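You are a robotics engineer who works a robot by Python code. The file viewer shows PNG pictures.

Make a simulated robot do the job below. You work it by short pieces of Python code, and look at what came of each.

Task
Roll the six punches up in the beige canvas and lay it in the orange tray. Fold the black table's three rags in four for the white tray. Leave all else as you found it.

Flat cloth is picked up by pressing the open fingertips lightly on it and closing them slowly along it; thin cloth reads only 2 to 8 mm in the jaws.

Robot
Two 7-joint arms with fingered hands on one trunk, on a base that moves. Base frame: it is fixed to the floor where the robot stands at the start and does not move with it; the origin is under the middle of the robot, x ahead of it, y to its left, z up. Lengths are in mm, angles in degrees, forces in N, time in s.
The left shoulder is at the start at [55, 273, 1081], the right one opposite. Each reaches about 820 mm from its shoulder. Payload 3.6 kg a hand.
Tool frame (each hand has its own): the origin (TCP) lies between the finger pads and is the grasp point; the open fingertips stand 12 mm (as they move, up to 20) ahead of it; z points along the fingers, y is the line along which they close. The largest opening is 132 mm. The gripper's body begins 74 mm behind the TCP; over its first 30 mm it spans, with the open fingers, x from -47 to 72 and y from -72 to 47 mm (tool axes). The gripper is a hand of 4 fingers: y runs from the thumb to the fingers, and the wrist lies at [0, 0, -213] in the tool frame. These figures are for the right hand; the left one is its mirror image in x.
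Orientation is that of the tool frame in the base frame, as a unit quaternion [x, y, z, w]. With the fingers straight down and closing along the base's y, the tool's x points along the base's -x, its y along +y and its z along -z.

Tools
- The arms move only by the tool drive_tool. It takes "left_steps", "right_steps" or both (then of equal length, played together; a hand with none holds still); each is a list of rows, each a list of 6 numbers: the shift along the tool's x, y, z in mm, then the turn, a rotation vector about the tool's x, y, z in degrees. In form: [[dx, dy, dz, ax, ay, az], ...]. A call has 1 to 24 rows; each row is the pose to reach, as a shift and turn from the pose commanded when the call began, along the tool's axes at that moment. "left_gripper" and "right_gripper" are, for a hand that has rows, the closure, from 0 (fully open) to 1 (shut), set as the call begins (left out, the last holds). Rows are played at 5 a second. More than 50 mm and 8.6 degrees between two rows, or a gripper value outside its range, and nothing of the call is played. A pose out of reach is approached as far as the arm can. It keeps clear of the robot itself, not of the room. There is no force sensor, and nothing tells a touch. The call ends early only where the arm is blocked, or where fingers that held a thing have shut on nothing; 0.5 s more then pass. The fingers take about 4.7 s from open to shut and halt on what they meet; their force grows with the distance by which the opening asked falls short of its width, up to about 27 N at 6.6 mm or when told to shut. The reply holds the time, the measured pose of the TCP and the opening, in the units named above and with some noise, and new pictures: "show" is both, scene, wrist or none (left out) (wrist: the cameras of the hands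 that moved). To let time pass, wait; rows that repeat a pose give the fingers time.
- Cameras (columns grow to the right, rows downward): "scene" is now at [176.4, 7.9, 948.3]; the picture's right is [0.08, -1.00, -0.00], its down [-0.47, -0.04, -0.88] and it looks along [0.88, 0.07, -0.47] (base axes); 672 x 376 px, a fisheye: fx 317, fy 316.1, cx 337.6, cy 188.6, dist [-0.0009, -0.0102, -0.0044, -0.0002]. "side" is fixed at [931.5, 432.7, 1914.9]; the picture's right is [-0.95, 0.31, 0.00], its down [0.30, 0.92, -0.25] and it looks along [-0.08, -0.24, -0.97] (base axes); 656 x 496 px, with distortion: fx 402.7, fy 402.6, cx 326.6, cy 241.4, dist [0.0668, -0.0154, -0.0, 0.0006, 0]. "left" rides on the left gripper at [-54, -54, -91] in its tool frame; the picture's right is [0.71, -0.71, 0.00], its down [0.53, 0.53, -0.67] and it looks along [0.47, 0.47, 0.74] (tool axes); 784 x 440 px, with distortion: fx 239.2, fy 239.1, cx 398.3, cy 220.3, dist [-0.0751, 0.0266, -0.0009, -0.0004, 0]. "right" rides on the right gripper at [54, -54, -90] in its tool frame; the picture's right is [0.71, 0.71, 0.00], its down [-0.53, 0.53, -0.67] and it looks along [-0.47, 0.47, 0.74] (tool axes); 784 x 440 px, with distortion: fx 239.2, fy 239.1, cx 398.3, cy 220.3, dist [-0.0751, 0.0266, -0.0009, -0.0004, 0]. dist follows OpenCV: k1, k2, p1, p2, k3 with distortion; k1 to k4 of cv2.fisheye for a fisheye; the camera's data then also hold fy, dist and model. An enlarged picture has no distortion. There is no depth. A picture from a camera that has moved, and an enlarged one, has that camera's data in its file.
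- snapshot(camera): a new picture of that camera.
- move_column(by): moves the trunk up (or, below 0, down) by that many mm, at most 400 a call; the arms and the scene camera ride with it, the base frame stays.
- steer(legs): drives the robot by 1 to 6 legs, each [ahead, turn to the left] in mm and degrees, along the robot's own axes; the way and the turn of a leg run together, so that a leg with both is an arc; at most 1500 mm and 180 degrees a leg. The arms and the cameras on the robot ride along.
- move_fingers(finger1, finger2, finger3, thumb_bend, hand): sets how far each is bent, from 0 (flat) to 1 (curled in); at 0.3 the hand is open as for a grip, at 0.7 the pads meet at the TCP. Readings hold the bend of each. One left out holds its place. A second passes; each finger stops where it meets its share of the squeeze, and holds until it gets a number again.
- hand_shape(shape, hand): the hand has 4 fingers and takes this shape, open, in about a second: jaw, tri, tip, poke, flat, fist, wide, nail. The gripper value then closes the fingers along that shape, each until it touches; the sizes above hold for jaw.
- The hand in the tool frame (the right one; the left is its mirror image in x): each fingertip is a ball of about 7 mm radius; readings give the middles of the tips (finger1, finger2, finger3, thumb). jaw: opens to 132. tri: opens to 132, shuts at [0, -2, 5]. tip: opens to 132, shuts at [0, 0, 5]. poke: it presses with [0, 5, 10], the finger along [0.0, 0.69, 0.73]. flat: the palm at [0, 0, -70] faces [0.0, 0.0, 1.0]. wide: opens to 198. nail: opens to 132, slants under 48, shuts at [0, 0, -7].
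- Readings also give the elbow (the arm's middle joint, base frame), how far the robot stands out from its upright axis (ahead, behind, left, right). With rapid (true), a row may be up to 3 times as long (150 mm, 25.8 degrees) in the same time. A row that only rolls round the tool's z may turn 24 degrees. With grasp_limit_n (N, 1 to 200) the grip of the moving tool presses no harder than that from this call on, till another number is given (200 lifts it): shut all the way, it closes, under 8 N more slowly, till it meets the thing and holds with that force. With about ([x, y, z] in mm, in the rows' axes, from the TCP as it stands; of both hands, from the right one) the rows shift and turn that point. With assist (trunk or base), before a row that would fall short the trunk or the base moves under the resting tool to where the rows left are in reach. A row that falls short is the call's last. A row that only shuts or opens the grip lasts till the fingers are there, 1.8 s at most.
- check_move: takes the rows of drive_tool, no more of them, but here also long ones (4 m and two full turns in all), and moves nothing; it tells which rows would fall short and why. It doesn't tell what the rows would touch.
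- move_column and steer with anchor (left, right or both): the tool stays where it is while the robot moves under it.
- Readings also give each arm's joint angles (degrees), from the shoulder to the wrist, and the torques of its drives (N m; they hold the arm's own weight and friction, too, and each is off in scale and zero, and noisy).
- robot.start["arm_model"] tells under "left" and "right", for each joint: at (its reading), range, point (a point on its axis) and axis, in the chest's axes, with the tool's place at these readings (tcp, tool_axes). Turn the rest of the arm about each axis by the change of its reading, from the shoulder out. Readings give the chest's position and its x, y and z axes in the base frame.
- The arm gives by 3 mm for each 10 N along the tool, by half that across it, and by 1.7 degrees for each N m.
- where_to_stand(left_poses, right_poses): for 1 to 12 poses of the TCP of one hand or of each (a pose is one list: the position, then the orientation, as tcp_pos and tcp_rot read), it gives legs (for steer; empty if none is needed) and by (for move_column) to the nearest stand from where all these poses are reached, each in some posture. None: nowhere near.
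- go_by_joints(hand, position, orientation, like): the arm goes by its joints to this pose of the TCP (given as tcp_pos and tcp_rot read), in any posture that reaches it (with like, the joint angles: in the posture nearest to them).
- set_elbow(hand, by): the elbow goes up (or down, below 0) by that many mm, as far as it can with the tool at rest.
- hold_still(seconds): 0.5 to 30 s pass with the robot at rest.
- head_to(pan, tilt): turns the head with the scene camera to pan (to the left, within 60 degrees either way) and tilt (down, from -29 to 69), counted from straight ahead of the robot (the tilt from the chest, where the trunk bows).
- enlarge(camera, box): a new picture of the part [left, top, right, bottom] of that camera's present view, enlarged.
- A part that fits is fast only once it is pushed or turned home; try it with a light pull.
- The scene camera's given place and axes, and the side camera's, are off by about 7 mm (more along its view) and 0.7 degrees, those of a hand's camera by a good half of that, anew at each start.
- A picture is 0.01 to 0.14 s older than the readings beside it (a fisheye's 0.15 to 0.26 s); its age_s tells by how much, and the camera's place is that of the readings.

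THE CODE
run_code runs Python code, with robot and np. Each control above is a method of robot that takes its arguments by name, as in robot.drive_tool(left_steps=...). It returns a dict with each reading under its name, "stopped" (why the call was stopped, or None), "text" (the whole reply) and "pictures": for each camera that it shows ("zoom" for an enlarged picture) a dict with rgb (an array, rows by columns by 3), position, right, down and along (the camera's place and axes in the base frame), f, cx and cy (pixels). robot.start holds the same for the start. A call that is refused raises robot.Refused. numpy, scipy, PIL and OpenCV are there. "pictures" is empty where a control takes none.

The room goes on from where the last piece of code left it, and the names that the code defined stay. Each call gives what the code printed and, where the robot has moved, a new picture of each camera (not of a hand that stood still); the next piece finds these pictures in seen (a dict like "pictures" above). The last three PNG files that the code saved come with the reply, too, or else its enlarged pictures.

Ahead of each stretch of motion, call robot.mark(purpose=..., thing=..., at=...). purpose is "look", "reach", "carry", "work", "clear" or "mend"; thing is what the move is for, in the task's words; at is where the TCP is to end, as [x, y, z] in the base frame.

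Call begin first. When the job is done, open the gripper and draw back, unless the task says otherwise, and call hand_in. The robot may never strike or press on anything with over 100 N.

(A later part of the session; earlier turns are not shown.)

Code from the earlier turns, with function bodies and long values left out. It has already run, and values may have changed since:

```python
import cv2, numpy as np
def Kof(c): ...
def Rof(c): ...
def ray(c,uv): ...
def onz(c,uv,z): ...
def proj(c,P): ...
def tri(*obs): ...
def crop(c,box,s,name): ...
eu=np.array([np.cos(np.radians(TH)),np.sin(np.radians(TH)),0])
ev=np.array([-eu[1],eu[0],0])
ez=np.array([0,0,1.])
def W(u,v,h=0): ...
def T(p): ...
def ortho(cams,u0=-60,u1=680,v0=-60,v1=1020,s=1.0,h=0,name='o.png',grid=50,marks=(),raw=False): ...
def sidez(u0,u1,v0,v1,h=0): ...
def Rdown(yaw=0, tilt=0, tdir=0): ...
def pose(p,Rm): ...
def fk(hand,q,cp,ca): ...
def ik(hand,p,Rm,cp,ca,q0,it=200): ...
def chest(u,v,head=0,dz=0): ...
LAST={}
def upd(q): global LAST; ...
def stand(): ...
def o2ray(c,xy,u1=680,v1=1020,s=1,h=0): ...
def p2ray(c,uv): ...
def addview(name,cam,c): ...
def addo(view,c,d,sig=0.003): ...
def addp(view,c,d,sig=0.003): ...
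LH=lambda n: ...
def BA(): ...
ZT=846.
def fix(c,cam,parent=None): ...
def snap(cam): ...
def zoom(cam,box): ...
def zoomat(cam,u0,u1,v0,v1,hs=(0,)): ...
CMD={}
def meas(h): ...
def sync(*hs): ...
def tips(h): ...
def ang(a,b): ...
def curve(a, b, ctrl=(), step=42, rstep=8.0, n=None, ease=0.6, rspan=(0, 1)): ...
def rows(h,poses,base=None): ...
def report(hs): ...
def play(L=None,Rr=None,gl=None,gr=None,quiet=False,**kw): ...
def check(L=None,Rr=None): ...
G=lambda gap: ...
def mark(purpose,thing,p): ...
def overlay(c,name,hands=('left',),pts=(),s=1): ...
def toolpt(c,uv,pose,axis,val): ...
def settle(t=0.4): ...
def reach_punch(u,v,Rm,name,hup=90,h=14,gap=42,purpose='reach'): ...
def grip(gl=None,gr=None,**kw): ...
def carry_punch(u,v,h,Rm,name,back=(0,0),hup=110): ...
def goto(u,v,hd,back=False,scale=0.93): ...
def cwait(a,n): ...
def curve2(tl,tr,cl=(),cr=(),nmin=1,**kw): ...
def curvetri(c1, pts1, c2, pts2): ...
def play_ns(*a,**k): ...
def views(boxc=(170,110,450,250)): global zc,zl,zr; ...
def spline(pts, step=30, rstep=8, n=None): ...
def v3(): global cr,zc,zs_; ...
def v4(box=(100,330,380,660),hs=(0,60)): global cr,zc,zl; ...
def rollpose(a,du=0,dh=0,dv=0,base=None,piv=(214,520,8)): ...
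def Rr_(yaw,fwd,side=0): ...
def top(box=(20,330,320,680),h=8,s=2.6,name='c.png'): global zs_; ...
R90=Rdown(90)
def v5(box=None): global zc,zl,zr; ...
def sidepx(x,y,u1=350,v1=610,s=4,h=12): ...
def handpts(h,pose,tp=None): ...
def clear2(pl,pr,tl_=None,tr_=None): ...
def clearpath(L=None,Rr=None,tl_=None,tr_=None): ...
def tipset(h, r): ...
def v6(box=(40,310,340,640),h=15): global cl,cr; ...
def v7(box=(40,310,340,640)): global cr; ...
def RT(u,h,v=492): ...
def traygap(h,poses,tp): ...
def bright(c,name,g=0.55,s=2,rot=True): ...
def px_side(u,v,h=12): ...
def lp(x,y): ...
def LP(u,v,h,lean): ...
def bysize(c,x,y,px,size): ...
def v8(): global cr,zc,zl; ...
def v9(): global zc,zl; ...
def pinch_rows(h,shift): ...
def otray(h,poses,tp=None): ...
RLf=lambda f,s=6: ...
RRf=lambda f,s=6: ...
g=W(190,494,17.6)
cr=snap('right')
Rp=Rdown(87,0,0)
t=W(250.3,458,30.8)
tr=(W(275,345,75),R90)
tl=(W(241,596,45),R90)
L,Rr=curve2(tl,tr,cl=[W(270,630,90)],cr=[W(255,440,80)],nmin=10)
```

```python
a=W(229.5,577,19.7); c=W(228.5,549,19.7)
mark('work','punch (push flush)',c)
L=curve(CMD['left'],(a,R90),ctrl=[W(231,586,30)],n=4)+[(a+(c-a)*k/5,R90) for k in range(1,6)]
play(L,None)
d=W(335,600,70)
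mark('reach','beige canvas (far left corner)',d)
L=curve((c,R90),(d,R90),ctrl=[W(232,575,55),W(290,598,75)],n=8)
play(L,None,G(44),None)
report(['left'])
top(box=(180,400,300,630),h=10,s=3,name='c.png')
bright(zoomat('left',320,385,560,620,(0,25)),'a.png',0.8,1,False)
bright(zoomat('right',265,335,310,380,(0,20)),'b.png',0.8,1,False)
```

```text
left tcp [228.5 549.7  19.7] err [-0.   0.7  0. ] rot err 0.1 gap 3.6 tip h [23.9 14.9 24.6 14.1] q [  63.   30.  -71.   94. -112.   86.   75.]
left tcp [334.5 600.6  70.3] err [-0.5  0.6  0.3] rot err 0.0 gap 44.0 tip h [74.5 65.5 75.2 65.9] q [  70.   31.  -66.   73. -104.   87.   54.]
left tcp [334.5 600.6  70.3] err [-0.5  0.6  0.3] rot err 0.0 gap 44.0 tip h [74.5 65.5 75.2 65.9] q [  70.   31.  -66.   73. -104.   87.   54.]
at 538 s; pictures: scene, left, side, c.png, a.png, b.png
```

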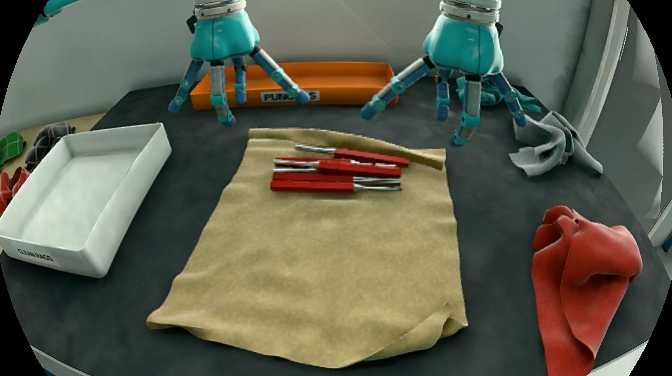

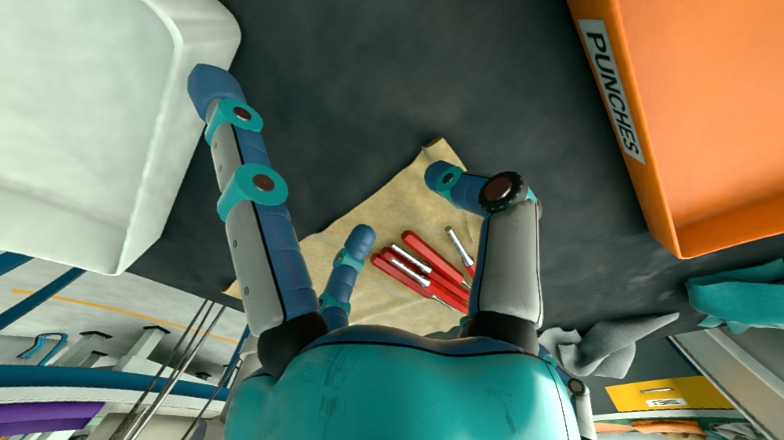

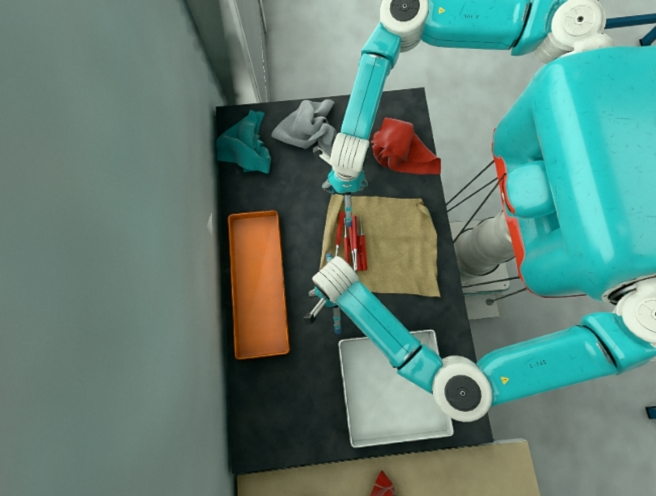

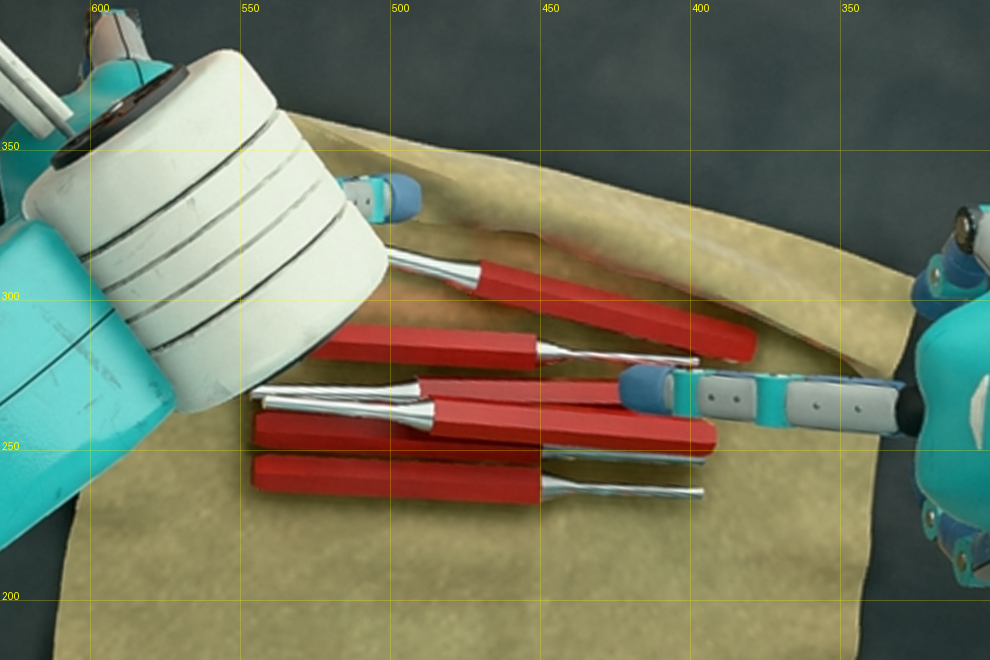

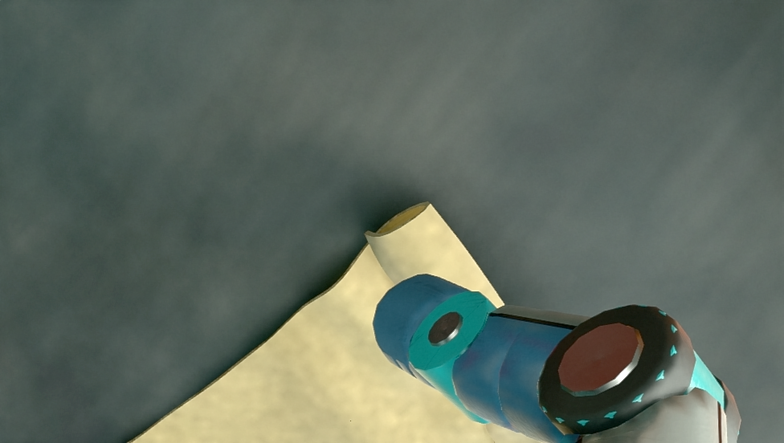

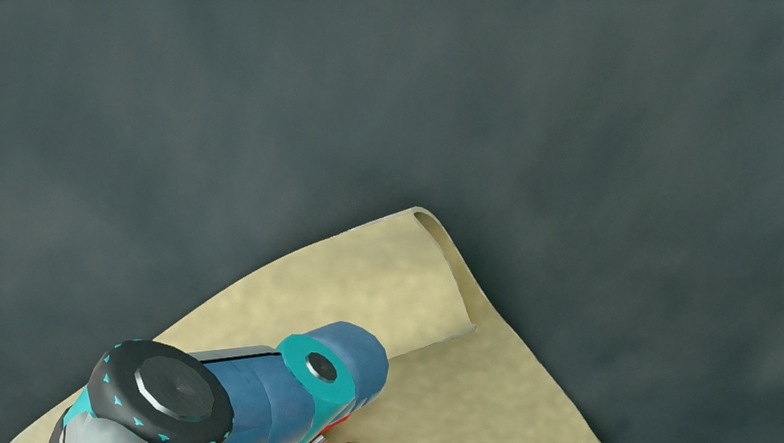

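```python
za=zoomat('scene',265,335,315,400,(0,22)); bright(za,'a.png',1.0,1,False)
zb=zoomat('side',265,335,315,400,(0,20)); bright(zb,'b.png',1.0,1,False)
zc=zoom('right',[365,105,415,170]); bright(zc,'c.png',0.9,1,False)
```

```text
at 538 s; pictures: a.png, b.png, c.png
```

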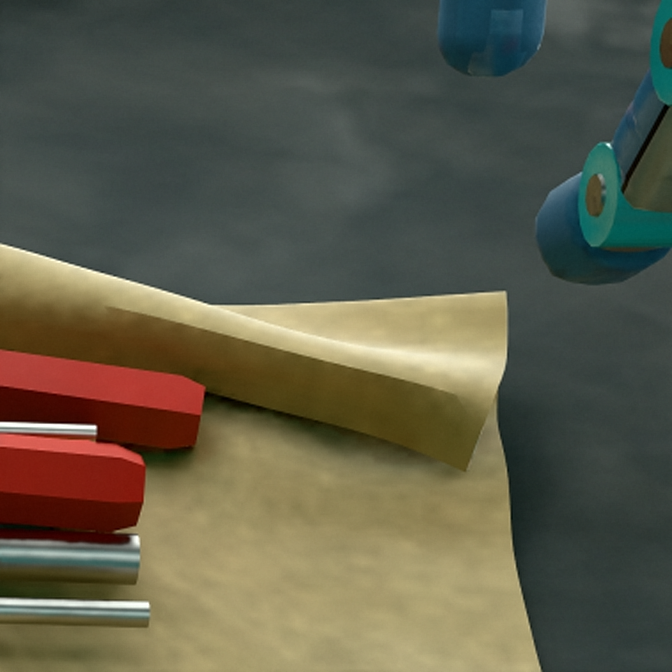

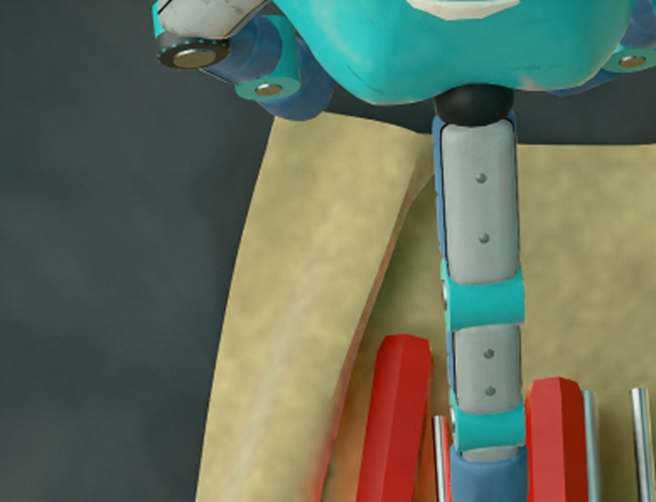

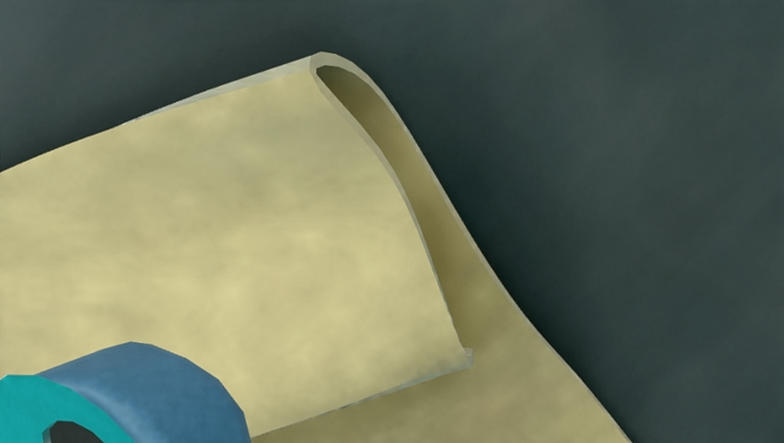

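```python
for nm,a,b in (('corner',(465,470),(472,367)),('near top',(498,385),(466,350)),('mid top',(507,345),(400,180)),('far fold',(505,292),(316,58))):
    r=tri((za,a),(zc,b)); print(nm, r if not isinstance(r,tuple) else (np.round(T(r[0]),1),r[1:]))
for nm,px,h in (('corner',(465,470),2),('hem at F',(208,397),2),('hem mid',(330,425),2)):
    print(nm,np.round(T(onz(za,px,ZT+h)),1))
zl=zoomat('left',320,385,560,620,(0,25)); zs=zoomat('scene',335,385,540,610,(0,25)); bright(zs,'a.png',1.0,1,False)
zl2=zoom('left',[405,125,465,170]); bright(zl2,'b.png',1.0,1,False)
```

```text
corner (array([269.2, 342.1,   9.1]), ([3.9, 3.9],))
near top (array([275.7, 337.4,  20.9]), ([3.5, 3.5],))
mid top (array([291.4, 330.7,  17.3]), ([3.4, 3.4],))
far fold (array([304.8, 327.7,  18.6]), ([3.4, 3.4],))
corner [275.6 335.    2. ]
hem at F [295.6 373.6   2. ]
hem mid [287.7 354.5   2. ]
at 538 s; pictures: a.png, b.png
```

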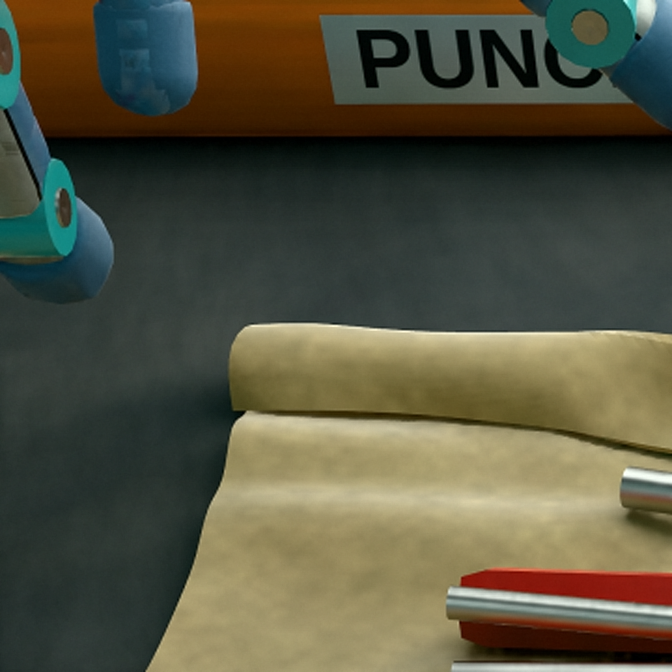

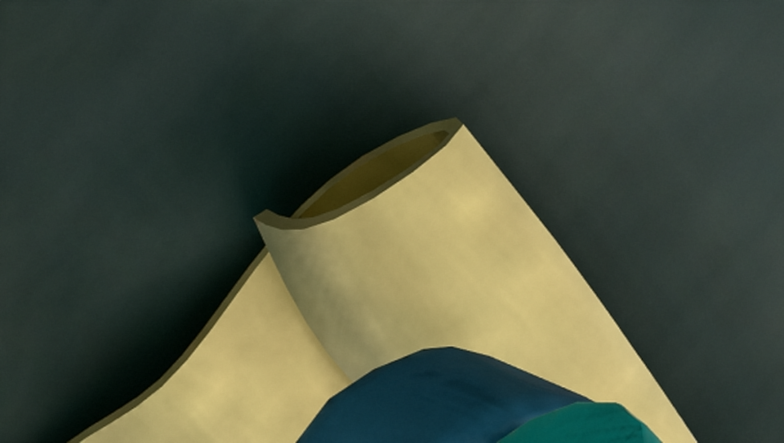

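```python
cr=snap('right'); cl=snap('left')
def ballpts(u,v,yaw,gap):
    d=np.array([np.cos(np.radians(yaw-90)),np.sin(np.radians(yaw-90))]); r=gap/2+7
    return [tuple(np.array([u,v])-r*d),tuple(np.array([u,v])+r*d)]
print(ballpts(286,354,68,22))
ortho([cr],240,350,300,410,8,17,'a.png',10,marks=ballpts(286,354,68,22))
ortho([cl],310,400,540,630,9,15,'b.png',10,marks=ballpts(357,578,90,34))
```

```text
[(np.float64(269.31069061779783), np.float64(360.7429186814864)), (np.float64(302.68930938220217), np.float64(347.2570813185136))]
at 538 s; pictures: a.png, b.png
```

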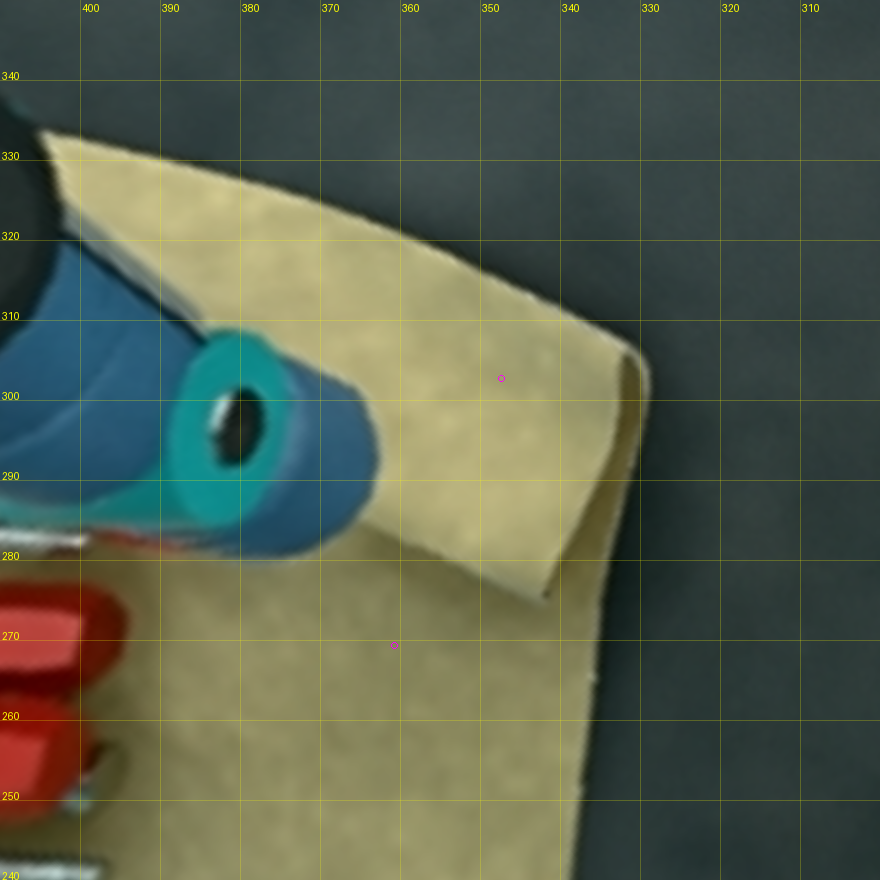

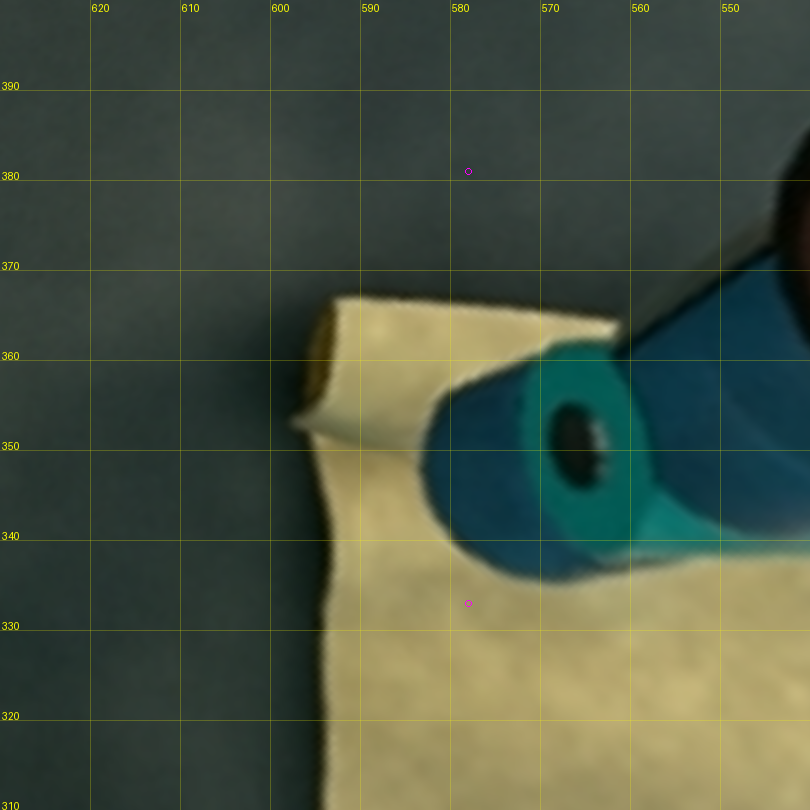

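```python
Rr2=Rdown(68,2,68); d68=np.cos(np.radians(-22))*eu+np.sin(np.radians(-22))*ev
pl=W(358,578,18.3); pr=W(286.5,356,17.6)
mark('reach','beige canvas (far corners)',pl)
L,Rr=curve2((pl,R90),(pr,Rr2),cl=[W(358,578,55)],cr=[W(286.5,356,58)],nmin=7)
print(clearpath(L,Rr))
play(L+[L[-1]],Rr+[Rr[-1]],G(34),G(22))
bright(zoom('right',[240,120,470,280]),'c.png',0.8,1,False)
sh=[2,4.5,7,9,9,9,9]
play([(pl,R90)]*7,[(pr+k*d68,Rr2) for k in sh],1.0,1.0)
report(['left','right']); print(LAST['left_fingertips'],LAST['right_fingertips'])
bright(zoom('left',[330,130,560,290]),'a.png',0.8,1,False)
bright(zoom('right',[240,120,470,280]),'b.png',0.8,1,False)
```

```text
[66, 59, 53, 48, 44, 41, 39]
left tcp [358.  578.6  18.2] err [-0.   0.6 -0.1] rot err 0.2 gap 34.8 tip h [22.4 13.3 26.9 13.4] q [  70.   22.  -69.   56. -106.   81.   47.]
right tcp [286.8 356.   17.6] err [ 0.3 -0.   0. ] rot err 0.2 gap 21.6 tip h [23.7 12.6 28.5 13.3] q [ 75.  31. -85.  80. -98.  71.  86.]
left tcp [358.5 578.9  21.6] err [0.5 0.9 3.3] rot err 0.3 gap 0.0 tip h [27.2 12.2 30.4 12.8] q [  70.   22.  -68.   56. -106.   81.   47.]
right tcp [294.7 352.7  19.3] err [-0.1  0.   1.7] rot err 0.3 gap 0.0 tip h [19.3 11.3 24.1 13. ] q [ 75.  31. -84.  78. -97.  71.  84.]
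left tcp [358.5 578.9  21.6] err [0.5 0.9 3.3] rot err 0.3 gap 0.0 tip h [27.2 12.2 30.4 12.8] q [  70.   22.  -68.   56. -106.   81.   47.]
right tcp [294.7 352.7  19.3] err [-0.1  0.   1.7] rot err 0.3 gap 0.0 tip h [19.3 11.3 24.1 13. ] q [ 75.  31. -84.  78. -97.  71.  84.]
[[-91.6, 0.5, -5.7], [0.8, 6.5, 9.4], [96.3, -0.1, -8.7], [-0.1, -7.1, 8.8]] [[88.0, -0.6, -3.1], [-0.9, 6.6, 8.0], [-88.4, -0.1, -1.7], [-0.6, -5.5, 6.3]]
at 542 s; pictures: scene, right, left, side, c.png, a.png, b.png
```

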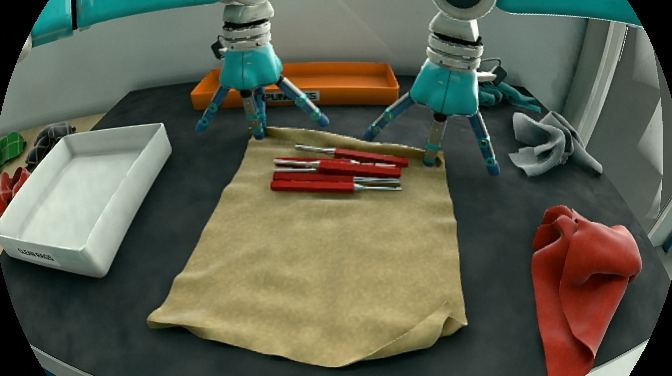

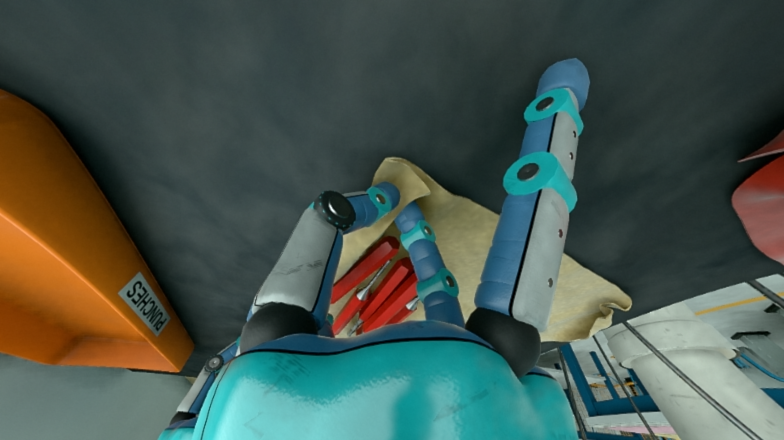

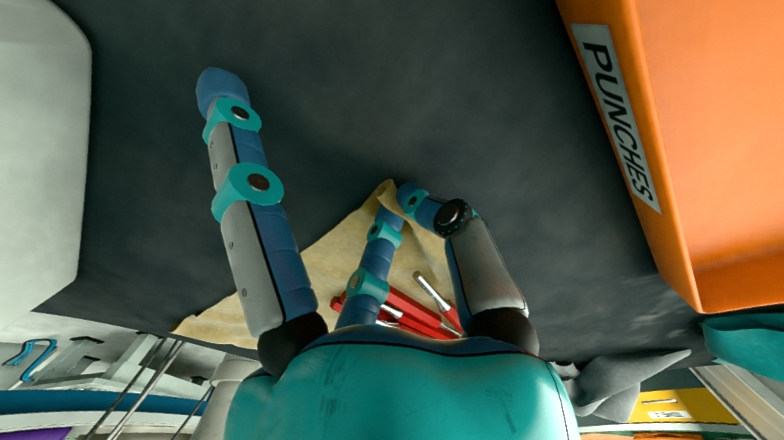

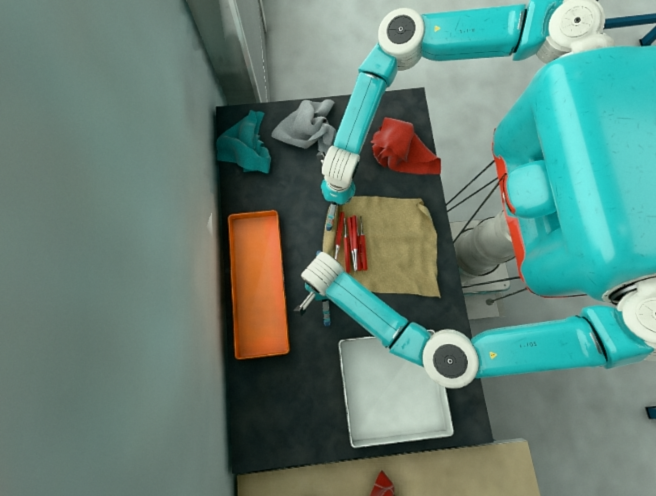

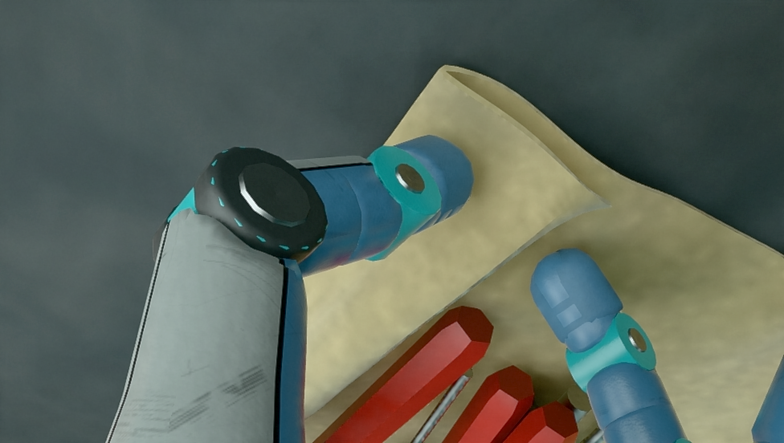

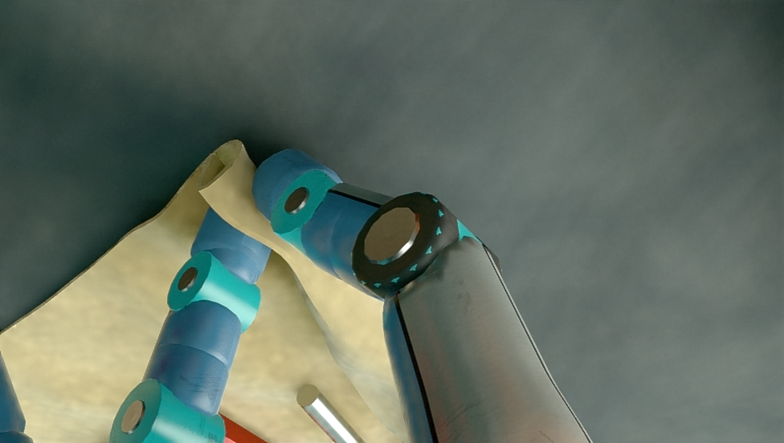

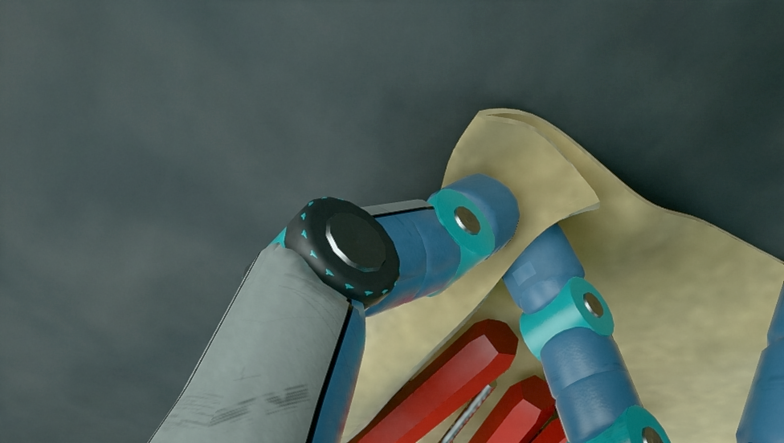

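```python
tl=(W(296,582,88),Rdown(90,4,-90)); tr=(W(280,354,50),Rdown(80,6,80))
L,Rr=curve2(tl,tr,cl=[W(352,579,55)],cr=[W(294,353,40)],nmin=8,step=16)
print(clearpath(L,Rr))
mark('work','beige canvas (fold the far end over the punches)',tl[0])
play_ns(L,Rr)
report(['left','right']); print(LAST['left_fingertips'],LAST['right_fingertips'])
top(box=(180,400,300,630),h=10,s=3,name='c.png')
bright(zoomat('scene',220,330,330,600,(0,90)),'a.png',0.9,1,False)
```

```text
[41, 41, 41, 42, 42, 43, 45, 46]
left tcp [296.  583.3  88. ] err [-0.   1.3  0. ] rot err 0.4 gap 0.0 tip h [78.8 78.7 89.6 80. ] q [  69.   35.  -64.   86. -103.   87.   62.]
right tcp [280.1 353.7  49.8] err [ 0.1 -0.3 -0.2] rot err 0.2 gap 0.0 tip h [42.3 42.  54.1 43.6] q [ 76.  36. -82.  87. -96.  70.  75.]
left tcp [296.  583.3  88. ] err [-0.   1.3  0. ] rot err 0.4 gap 0.0 tip h [78.8 78.7 89.6 80. ] q [  69.   35.  -64.   86. -103.   87.   62.]
right tcp [280.1 353.7  49.8] err [ 0.1 -0.3 -0.2] rot err 0.2 gap 0.0 tip h [42.3 42.  54.1 43.6] q [ 76.  36. -82.  87. -96.  70.  75.]
[[-75.1, 0.0, 4.3], [0.6, 3.3, 9.3], [75.0, 0.7, 3.3], [-0.7, -8.4, 8.0]] [[85.3, 0.2, -1.3], [-0.9, 6.6, 8.0], [-74.2, 0.1, 3.4], [-0.6, -5.5, 6.3]]
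at 544 s; pictures: scene, right, left, side, c.png, a.png
```

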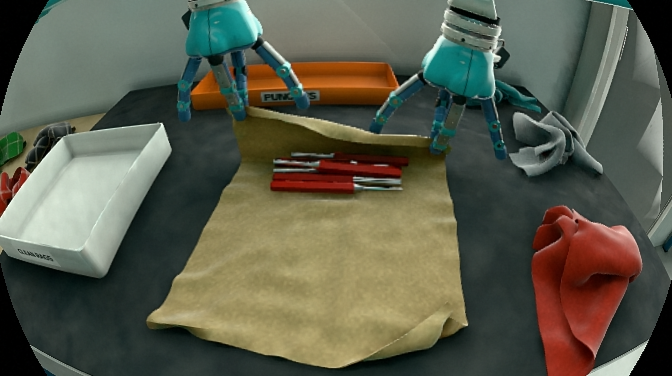

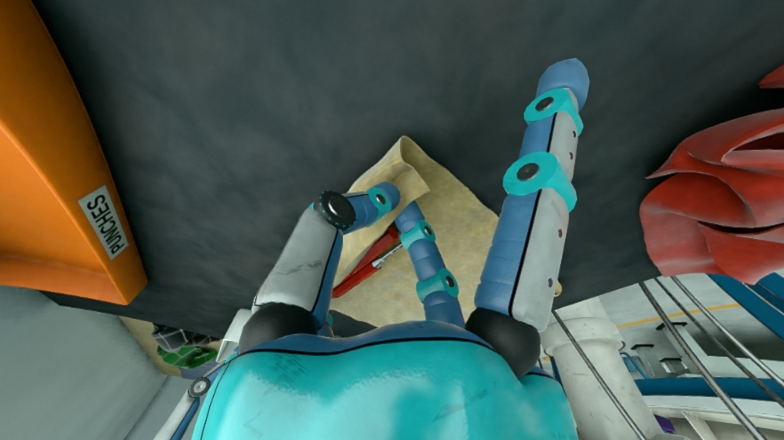

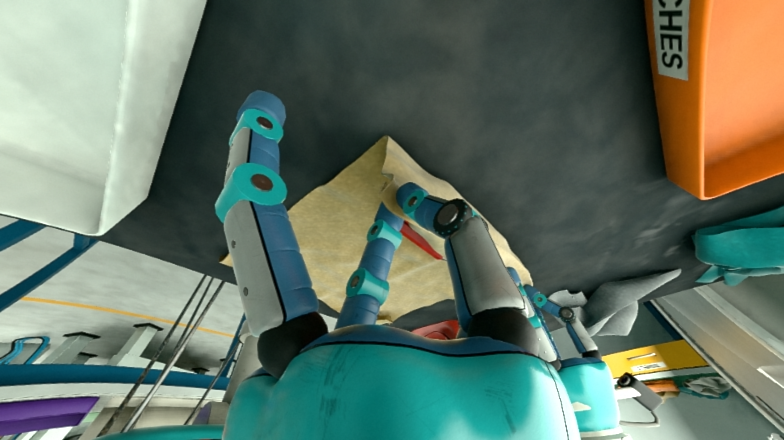

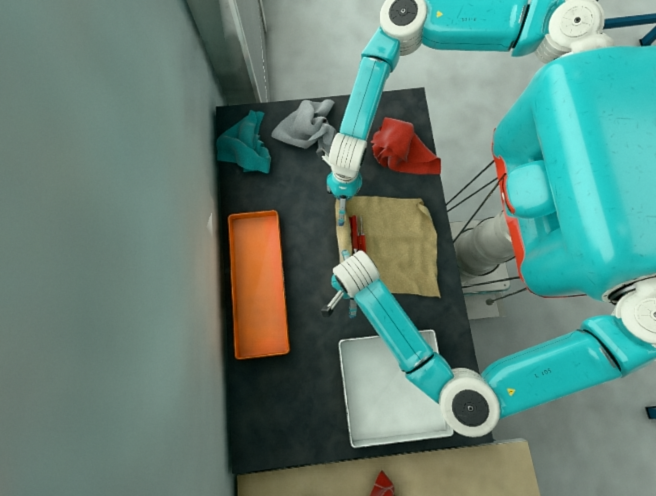

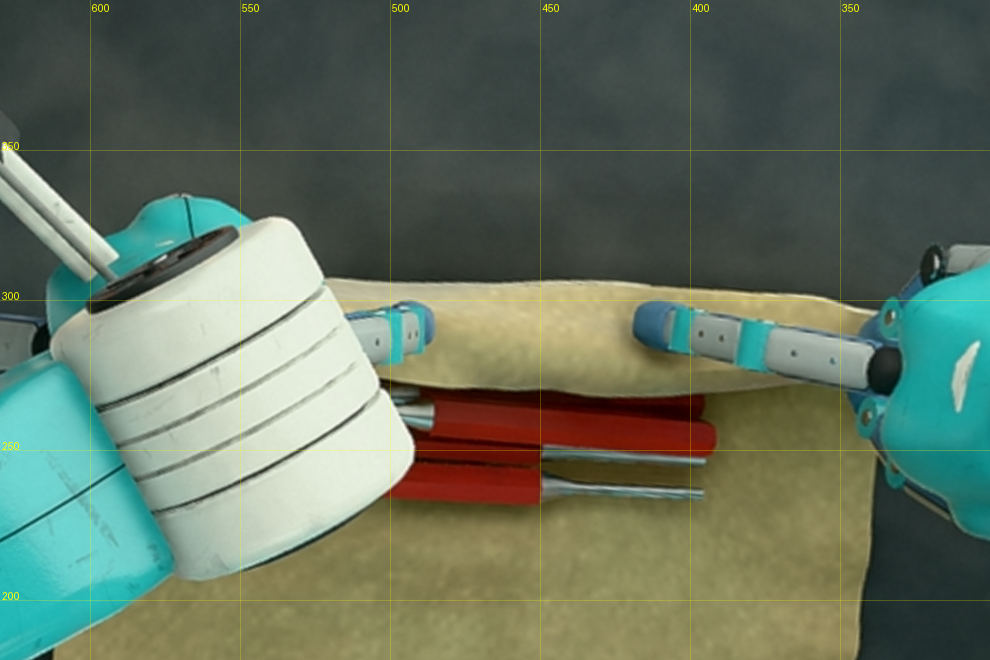

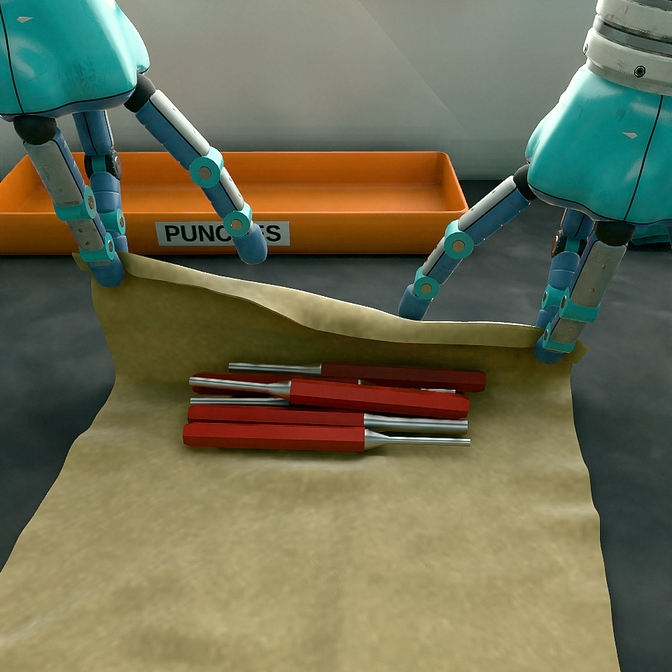

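```python
RL1=Rdown(90,10,-90); RR1=Rdown(90,10,90)
tl=(W(221,584,36),RL1); tr=(W(246,354,35),RR1)
L,Rr=curve2(tl,tr,cl=[W(245,584,78)],cr=[W(258,354,48)],nmin=8,step=16)
print(clearpath(L,Rr))
mark('work','beige canvas (fold the far end over the punches)',tl[0])
play_ns(L,Rr)
report(['left','right']); print(LAST['left_fingertips'],LAST['right_fingertips'])
top(box=(160,360,300,630),h=15,s=3,name='c.png')
bright(zoomat('scene',200,320,330,600,(0,60)),'a.png',0.9,1,False)
bright(zoom('right',[240,120,470,330]),'b.png',0.8,1,False)
```

```text
[71, 71, 71, 70, 70, 70, 70, 70]
left tcp [221.3 583.8  36.3] err [ 0.3 -0.2  0.3] rot err 0.2 gap 0.0 tip h [19.3 27.2 45.8 28.3] q [  58.   41.  -66.  104. -109.   79.   70.]
right tcp [246.5 353.3  34.8] err [ 0.5 -0.7 -0.2] rot err 0.4 gap 0.0 tip h [21.3 27.1 44.3 28.7] q [ 72.  40. -82.  95. -98.  66.  69.]
left tcp [221.3 583.8  36.3] err [ 0.3 -0.2  0.3] rot err 0.2 gap 0.0 tip h [19.3 27.2 45.8 28.3] q [  58.   41.  -66.  104. -109.   79.   70.]
right tcp [246.5 353.3  34.8] err [ 0.5 -0.7 -0.2] rot err 0.4 gap 0.0 tip h [21.3 27.1 44.3 28.7] q [ 72.  40. -82.  95. -98.  66.  69.]
[[-75.1, 0.0, 4.3], [0.6, 3.3, 9.3], [75.0, 0.7, 3.3], [-0.7, -8.4, 8.0]] [[85.3, 0.2, -1.3], [-0.9, 6.6, 8.0], [-74.2, 0.1, 3.4], [-0.6, -5.5, 6.3]]
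at 546 s; pictures: scene, right, left, side, c.png, a.png, b.png
```

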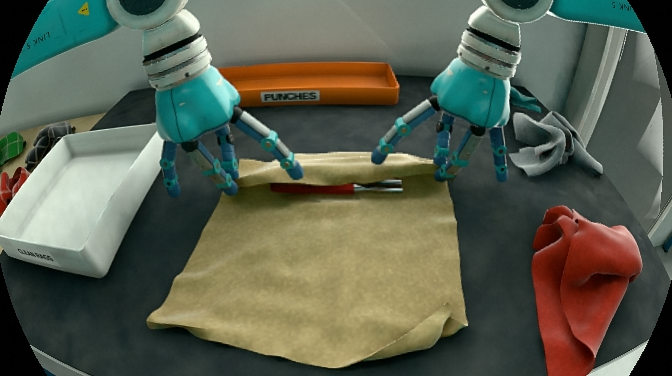

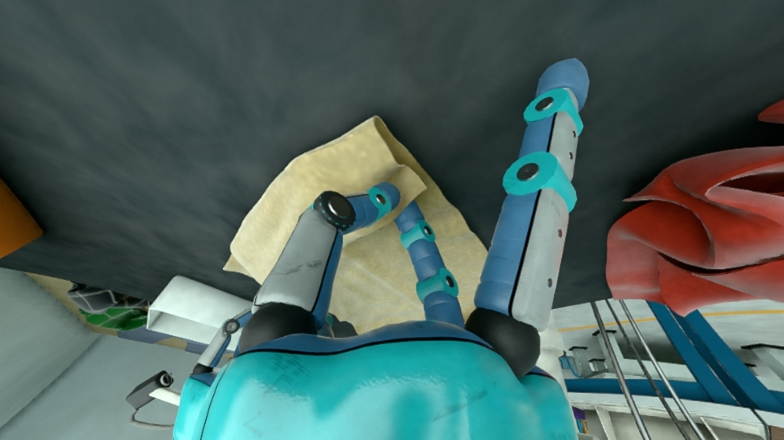

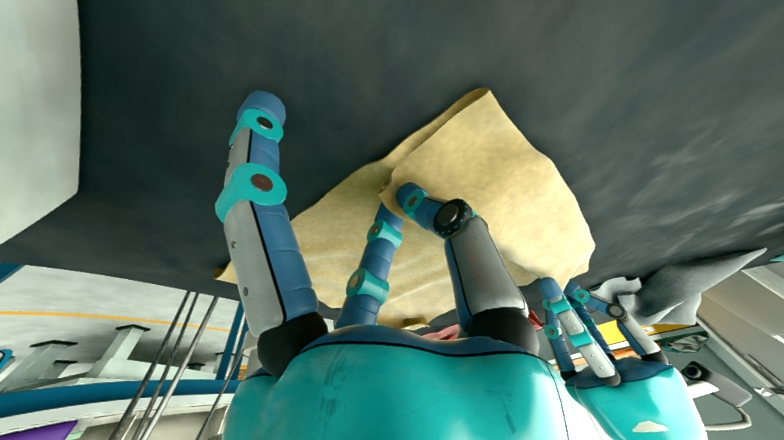

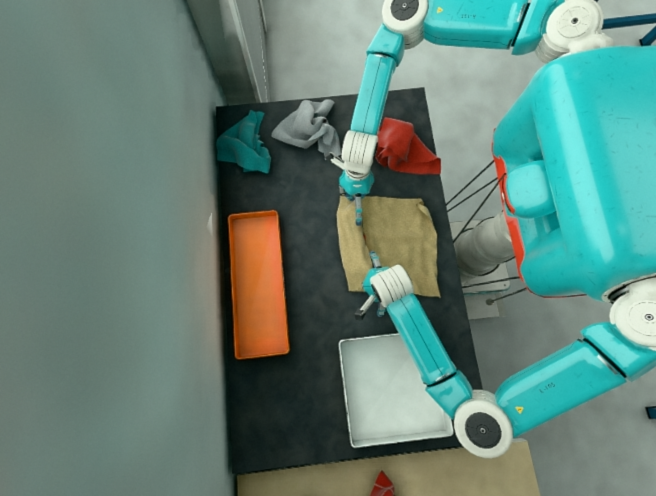

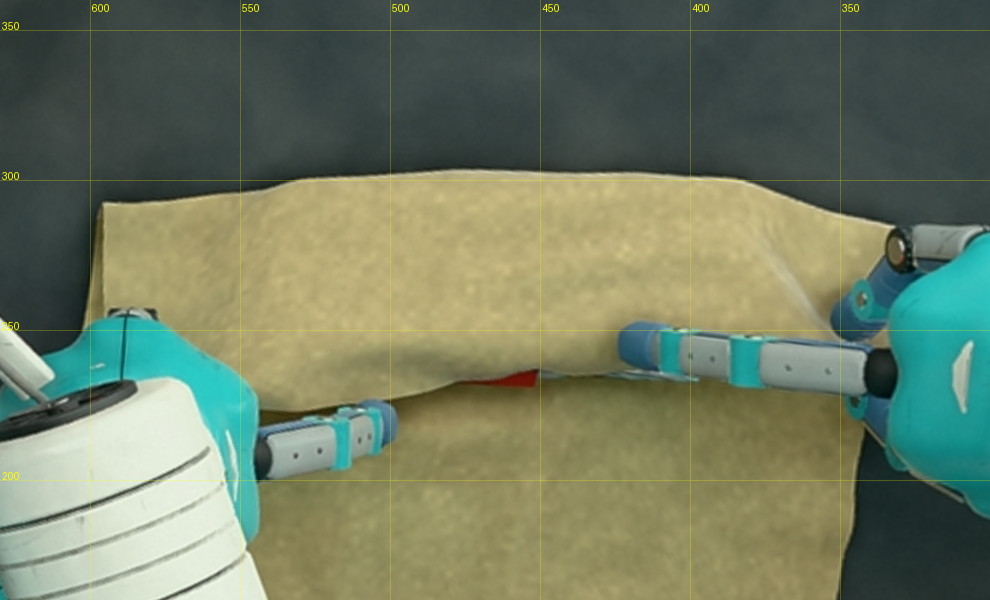

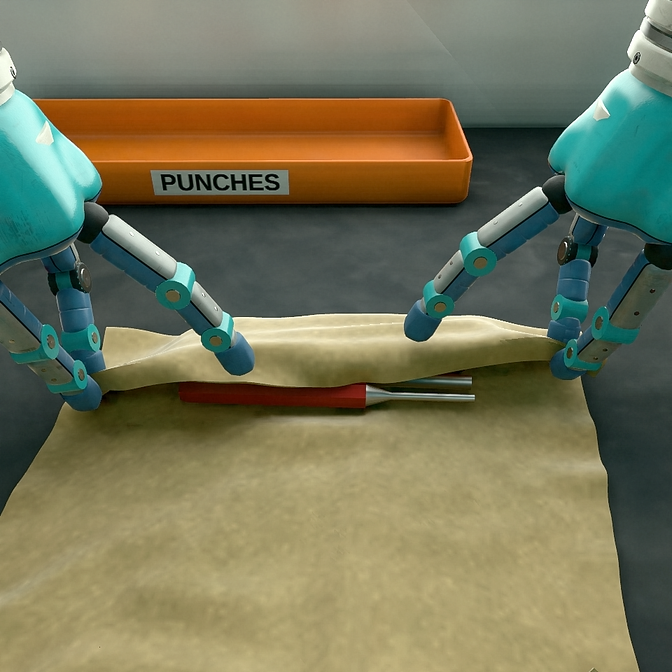

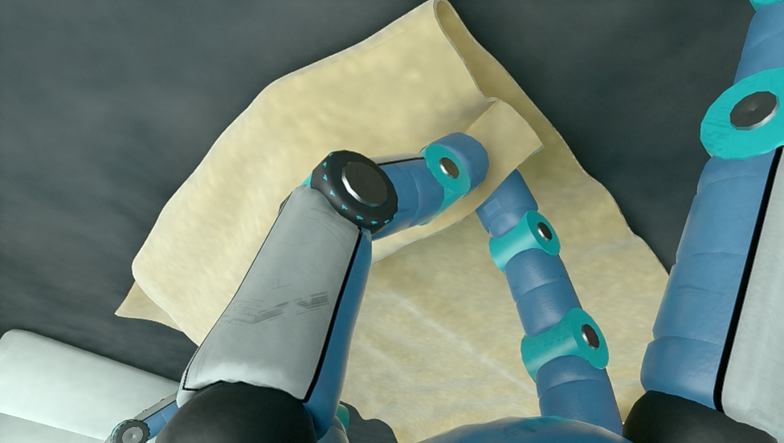

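```python
p0=CMD['left'][0]; p1=CMD['right'][0]
mark('clear','beige canvas',W(195,586,60))
k=[3,7,11,15]
L=[(p0-x*eu,RL1) for x in k]; Rr=[(p1-x*eu,RR1) for x in k]
tl=(W(95,618,62),R90); tr=(W(95,375,68),R90)
L2=curve(L[-1],tl,ctrl=[W(185,588,62)],n=8); R2=curve(Rr[-1],tr,ctrl=[W(205,356,66)],n=8)
print(clearpath(L+L2,Rr+R2)); print(traygap('left',L+L2,tipset('left',[96,33,96,33])))
play(L,Rr,G(50),G(50))
mark('reach','beige canvas (near corners)',tl[0])
play(L2,R2)
report(['left','right'])
top(box=(20,340,310,660),h=10,s=2.7,name='c.png')
cl=snap('left'); cr=snap('right')
ortho([cl],10,150,540,680,6,6,'a.png',10)
ortho([cr],10,150,320,480,6,9,'b.png',10)
```

```text
[70, 70, 70, 70, 70, 71, 72, 73, 74, 75, 77, 78]
[28, 28, 28, 28, 25, 22, 17, 14, 12, 11, 11, 12]
left tcp [206.4 584.1  36. ] err [0.4 0.1 0. ] rot err 0.3 gap 51.2 tip h [29.1 31.6 60.1 30.9] q [  57.   42.  -66.  107. -110.   80.   73.]
right tcp [230.7 354.1  34.8] err [-0.3  0.1 -0.2] rot err 0.3 gap 52.8 tip h [25.9 30.1 58.9 30. ] q [ 72.  41. -83.  99. -99.  66.  72.]
left tcp [ 94.7 618.2  62.2] err [-0.3  0.2  0.2] rot err 0.3 gap 51.2 tip h [71.5 57.5 70.5 57.1] q [  56.   46.  -70.  132. -113.   94.   94.]
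right tcp [ 95.2 374.7  69. ] err [ 0.2 -0.3  1. ] rot err 0.2 gap 52.4 tip h [76.6 64.1 77.  64.2] q [  78.   36.  -87.  124. -105.   80.  104.]
left tcp [ 94.7 618.2  62.2] err [-0.3  0.2  0.2] rot err 0.3 gap 51.2 tip h [71.5 57.5 70.5 57.1] q [  56.   46.  -70.  132. -113.   94.   94.]
right tcp [ 95.2 374.7  69. ] err [ 0.2 -0.3  1. ] rot err 0.2 gap 52.4 tip h [76.6 64.1 77.  64.2] q [  78.   36.  -87.  124. -105.   80.  104.]
at 550 s; pictures: scene, right, left, side, c.png, a.png, b.png
```

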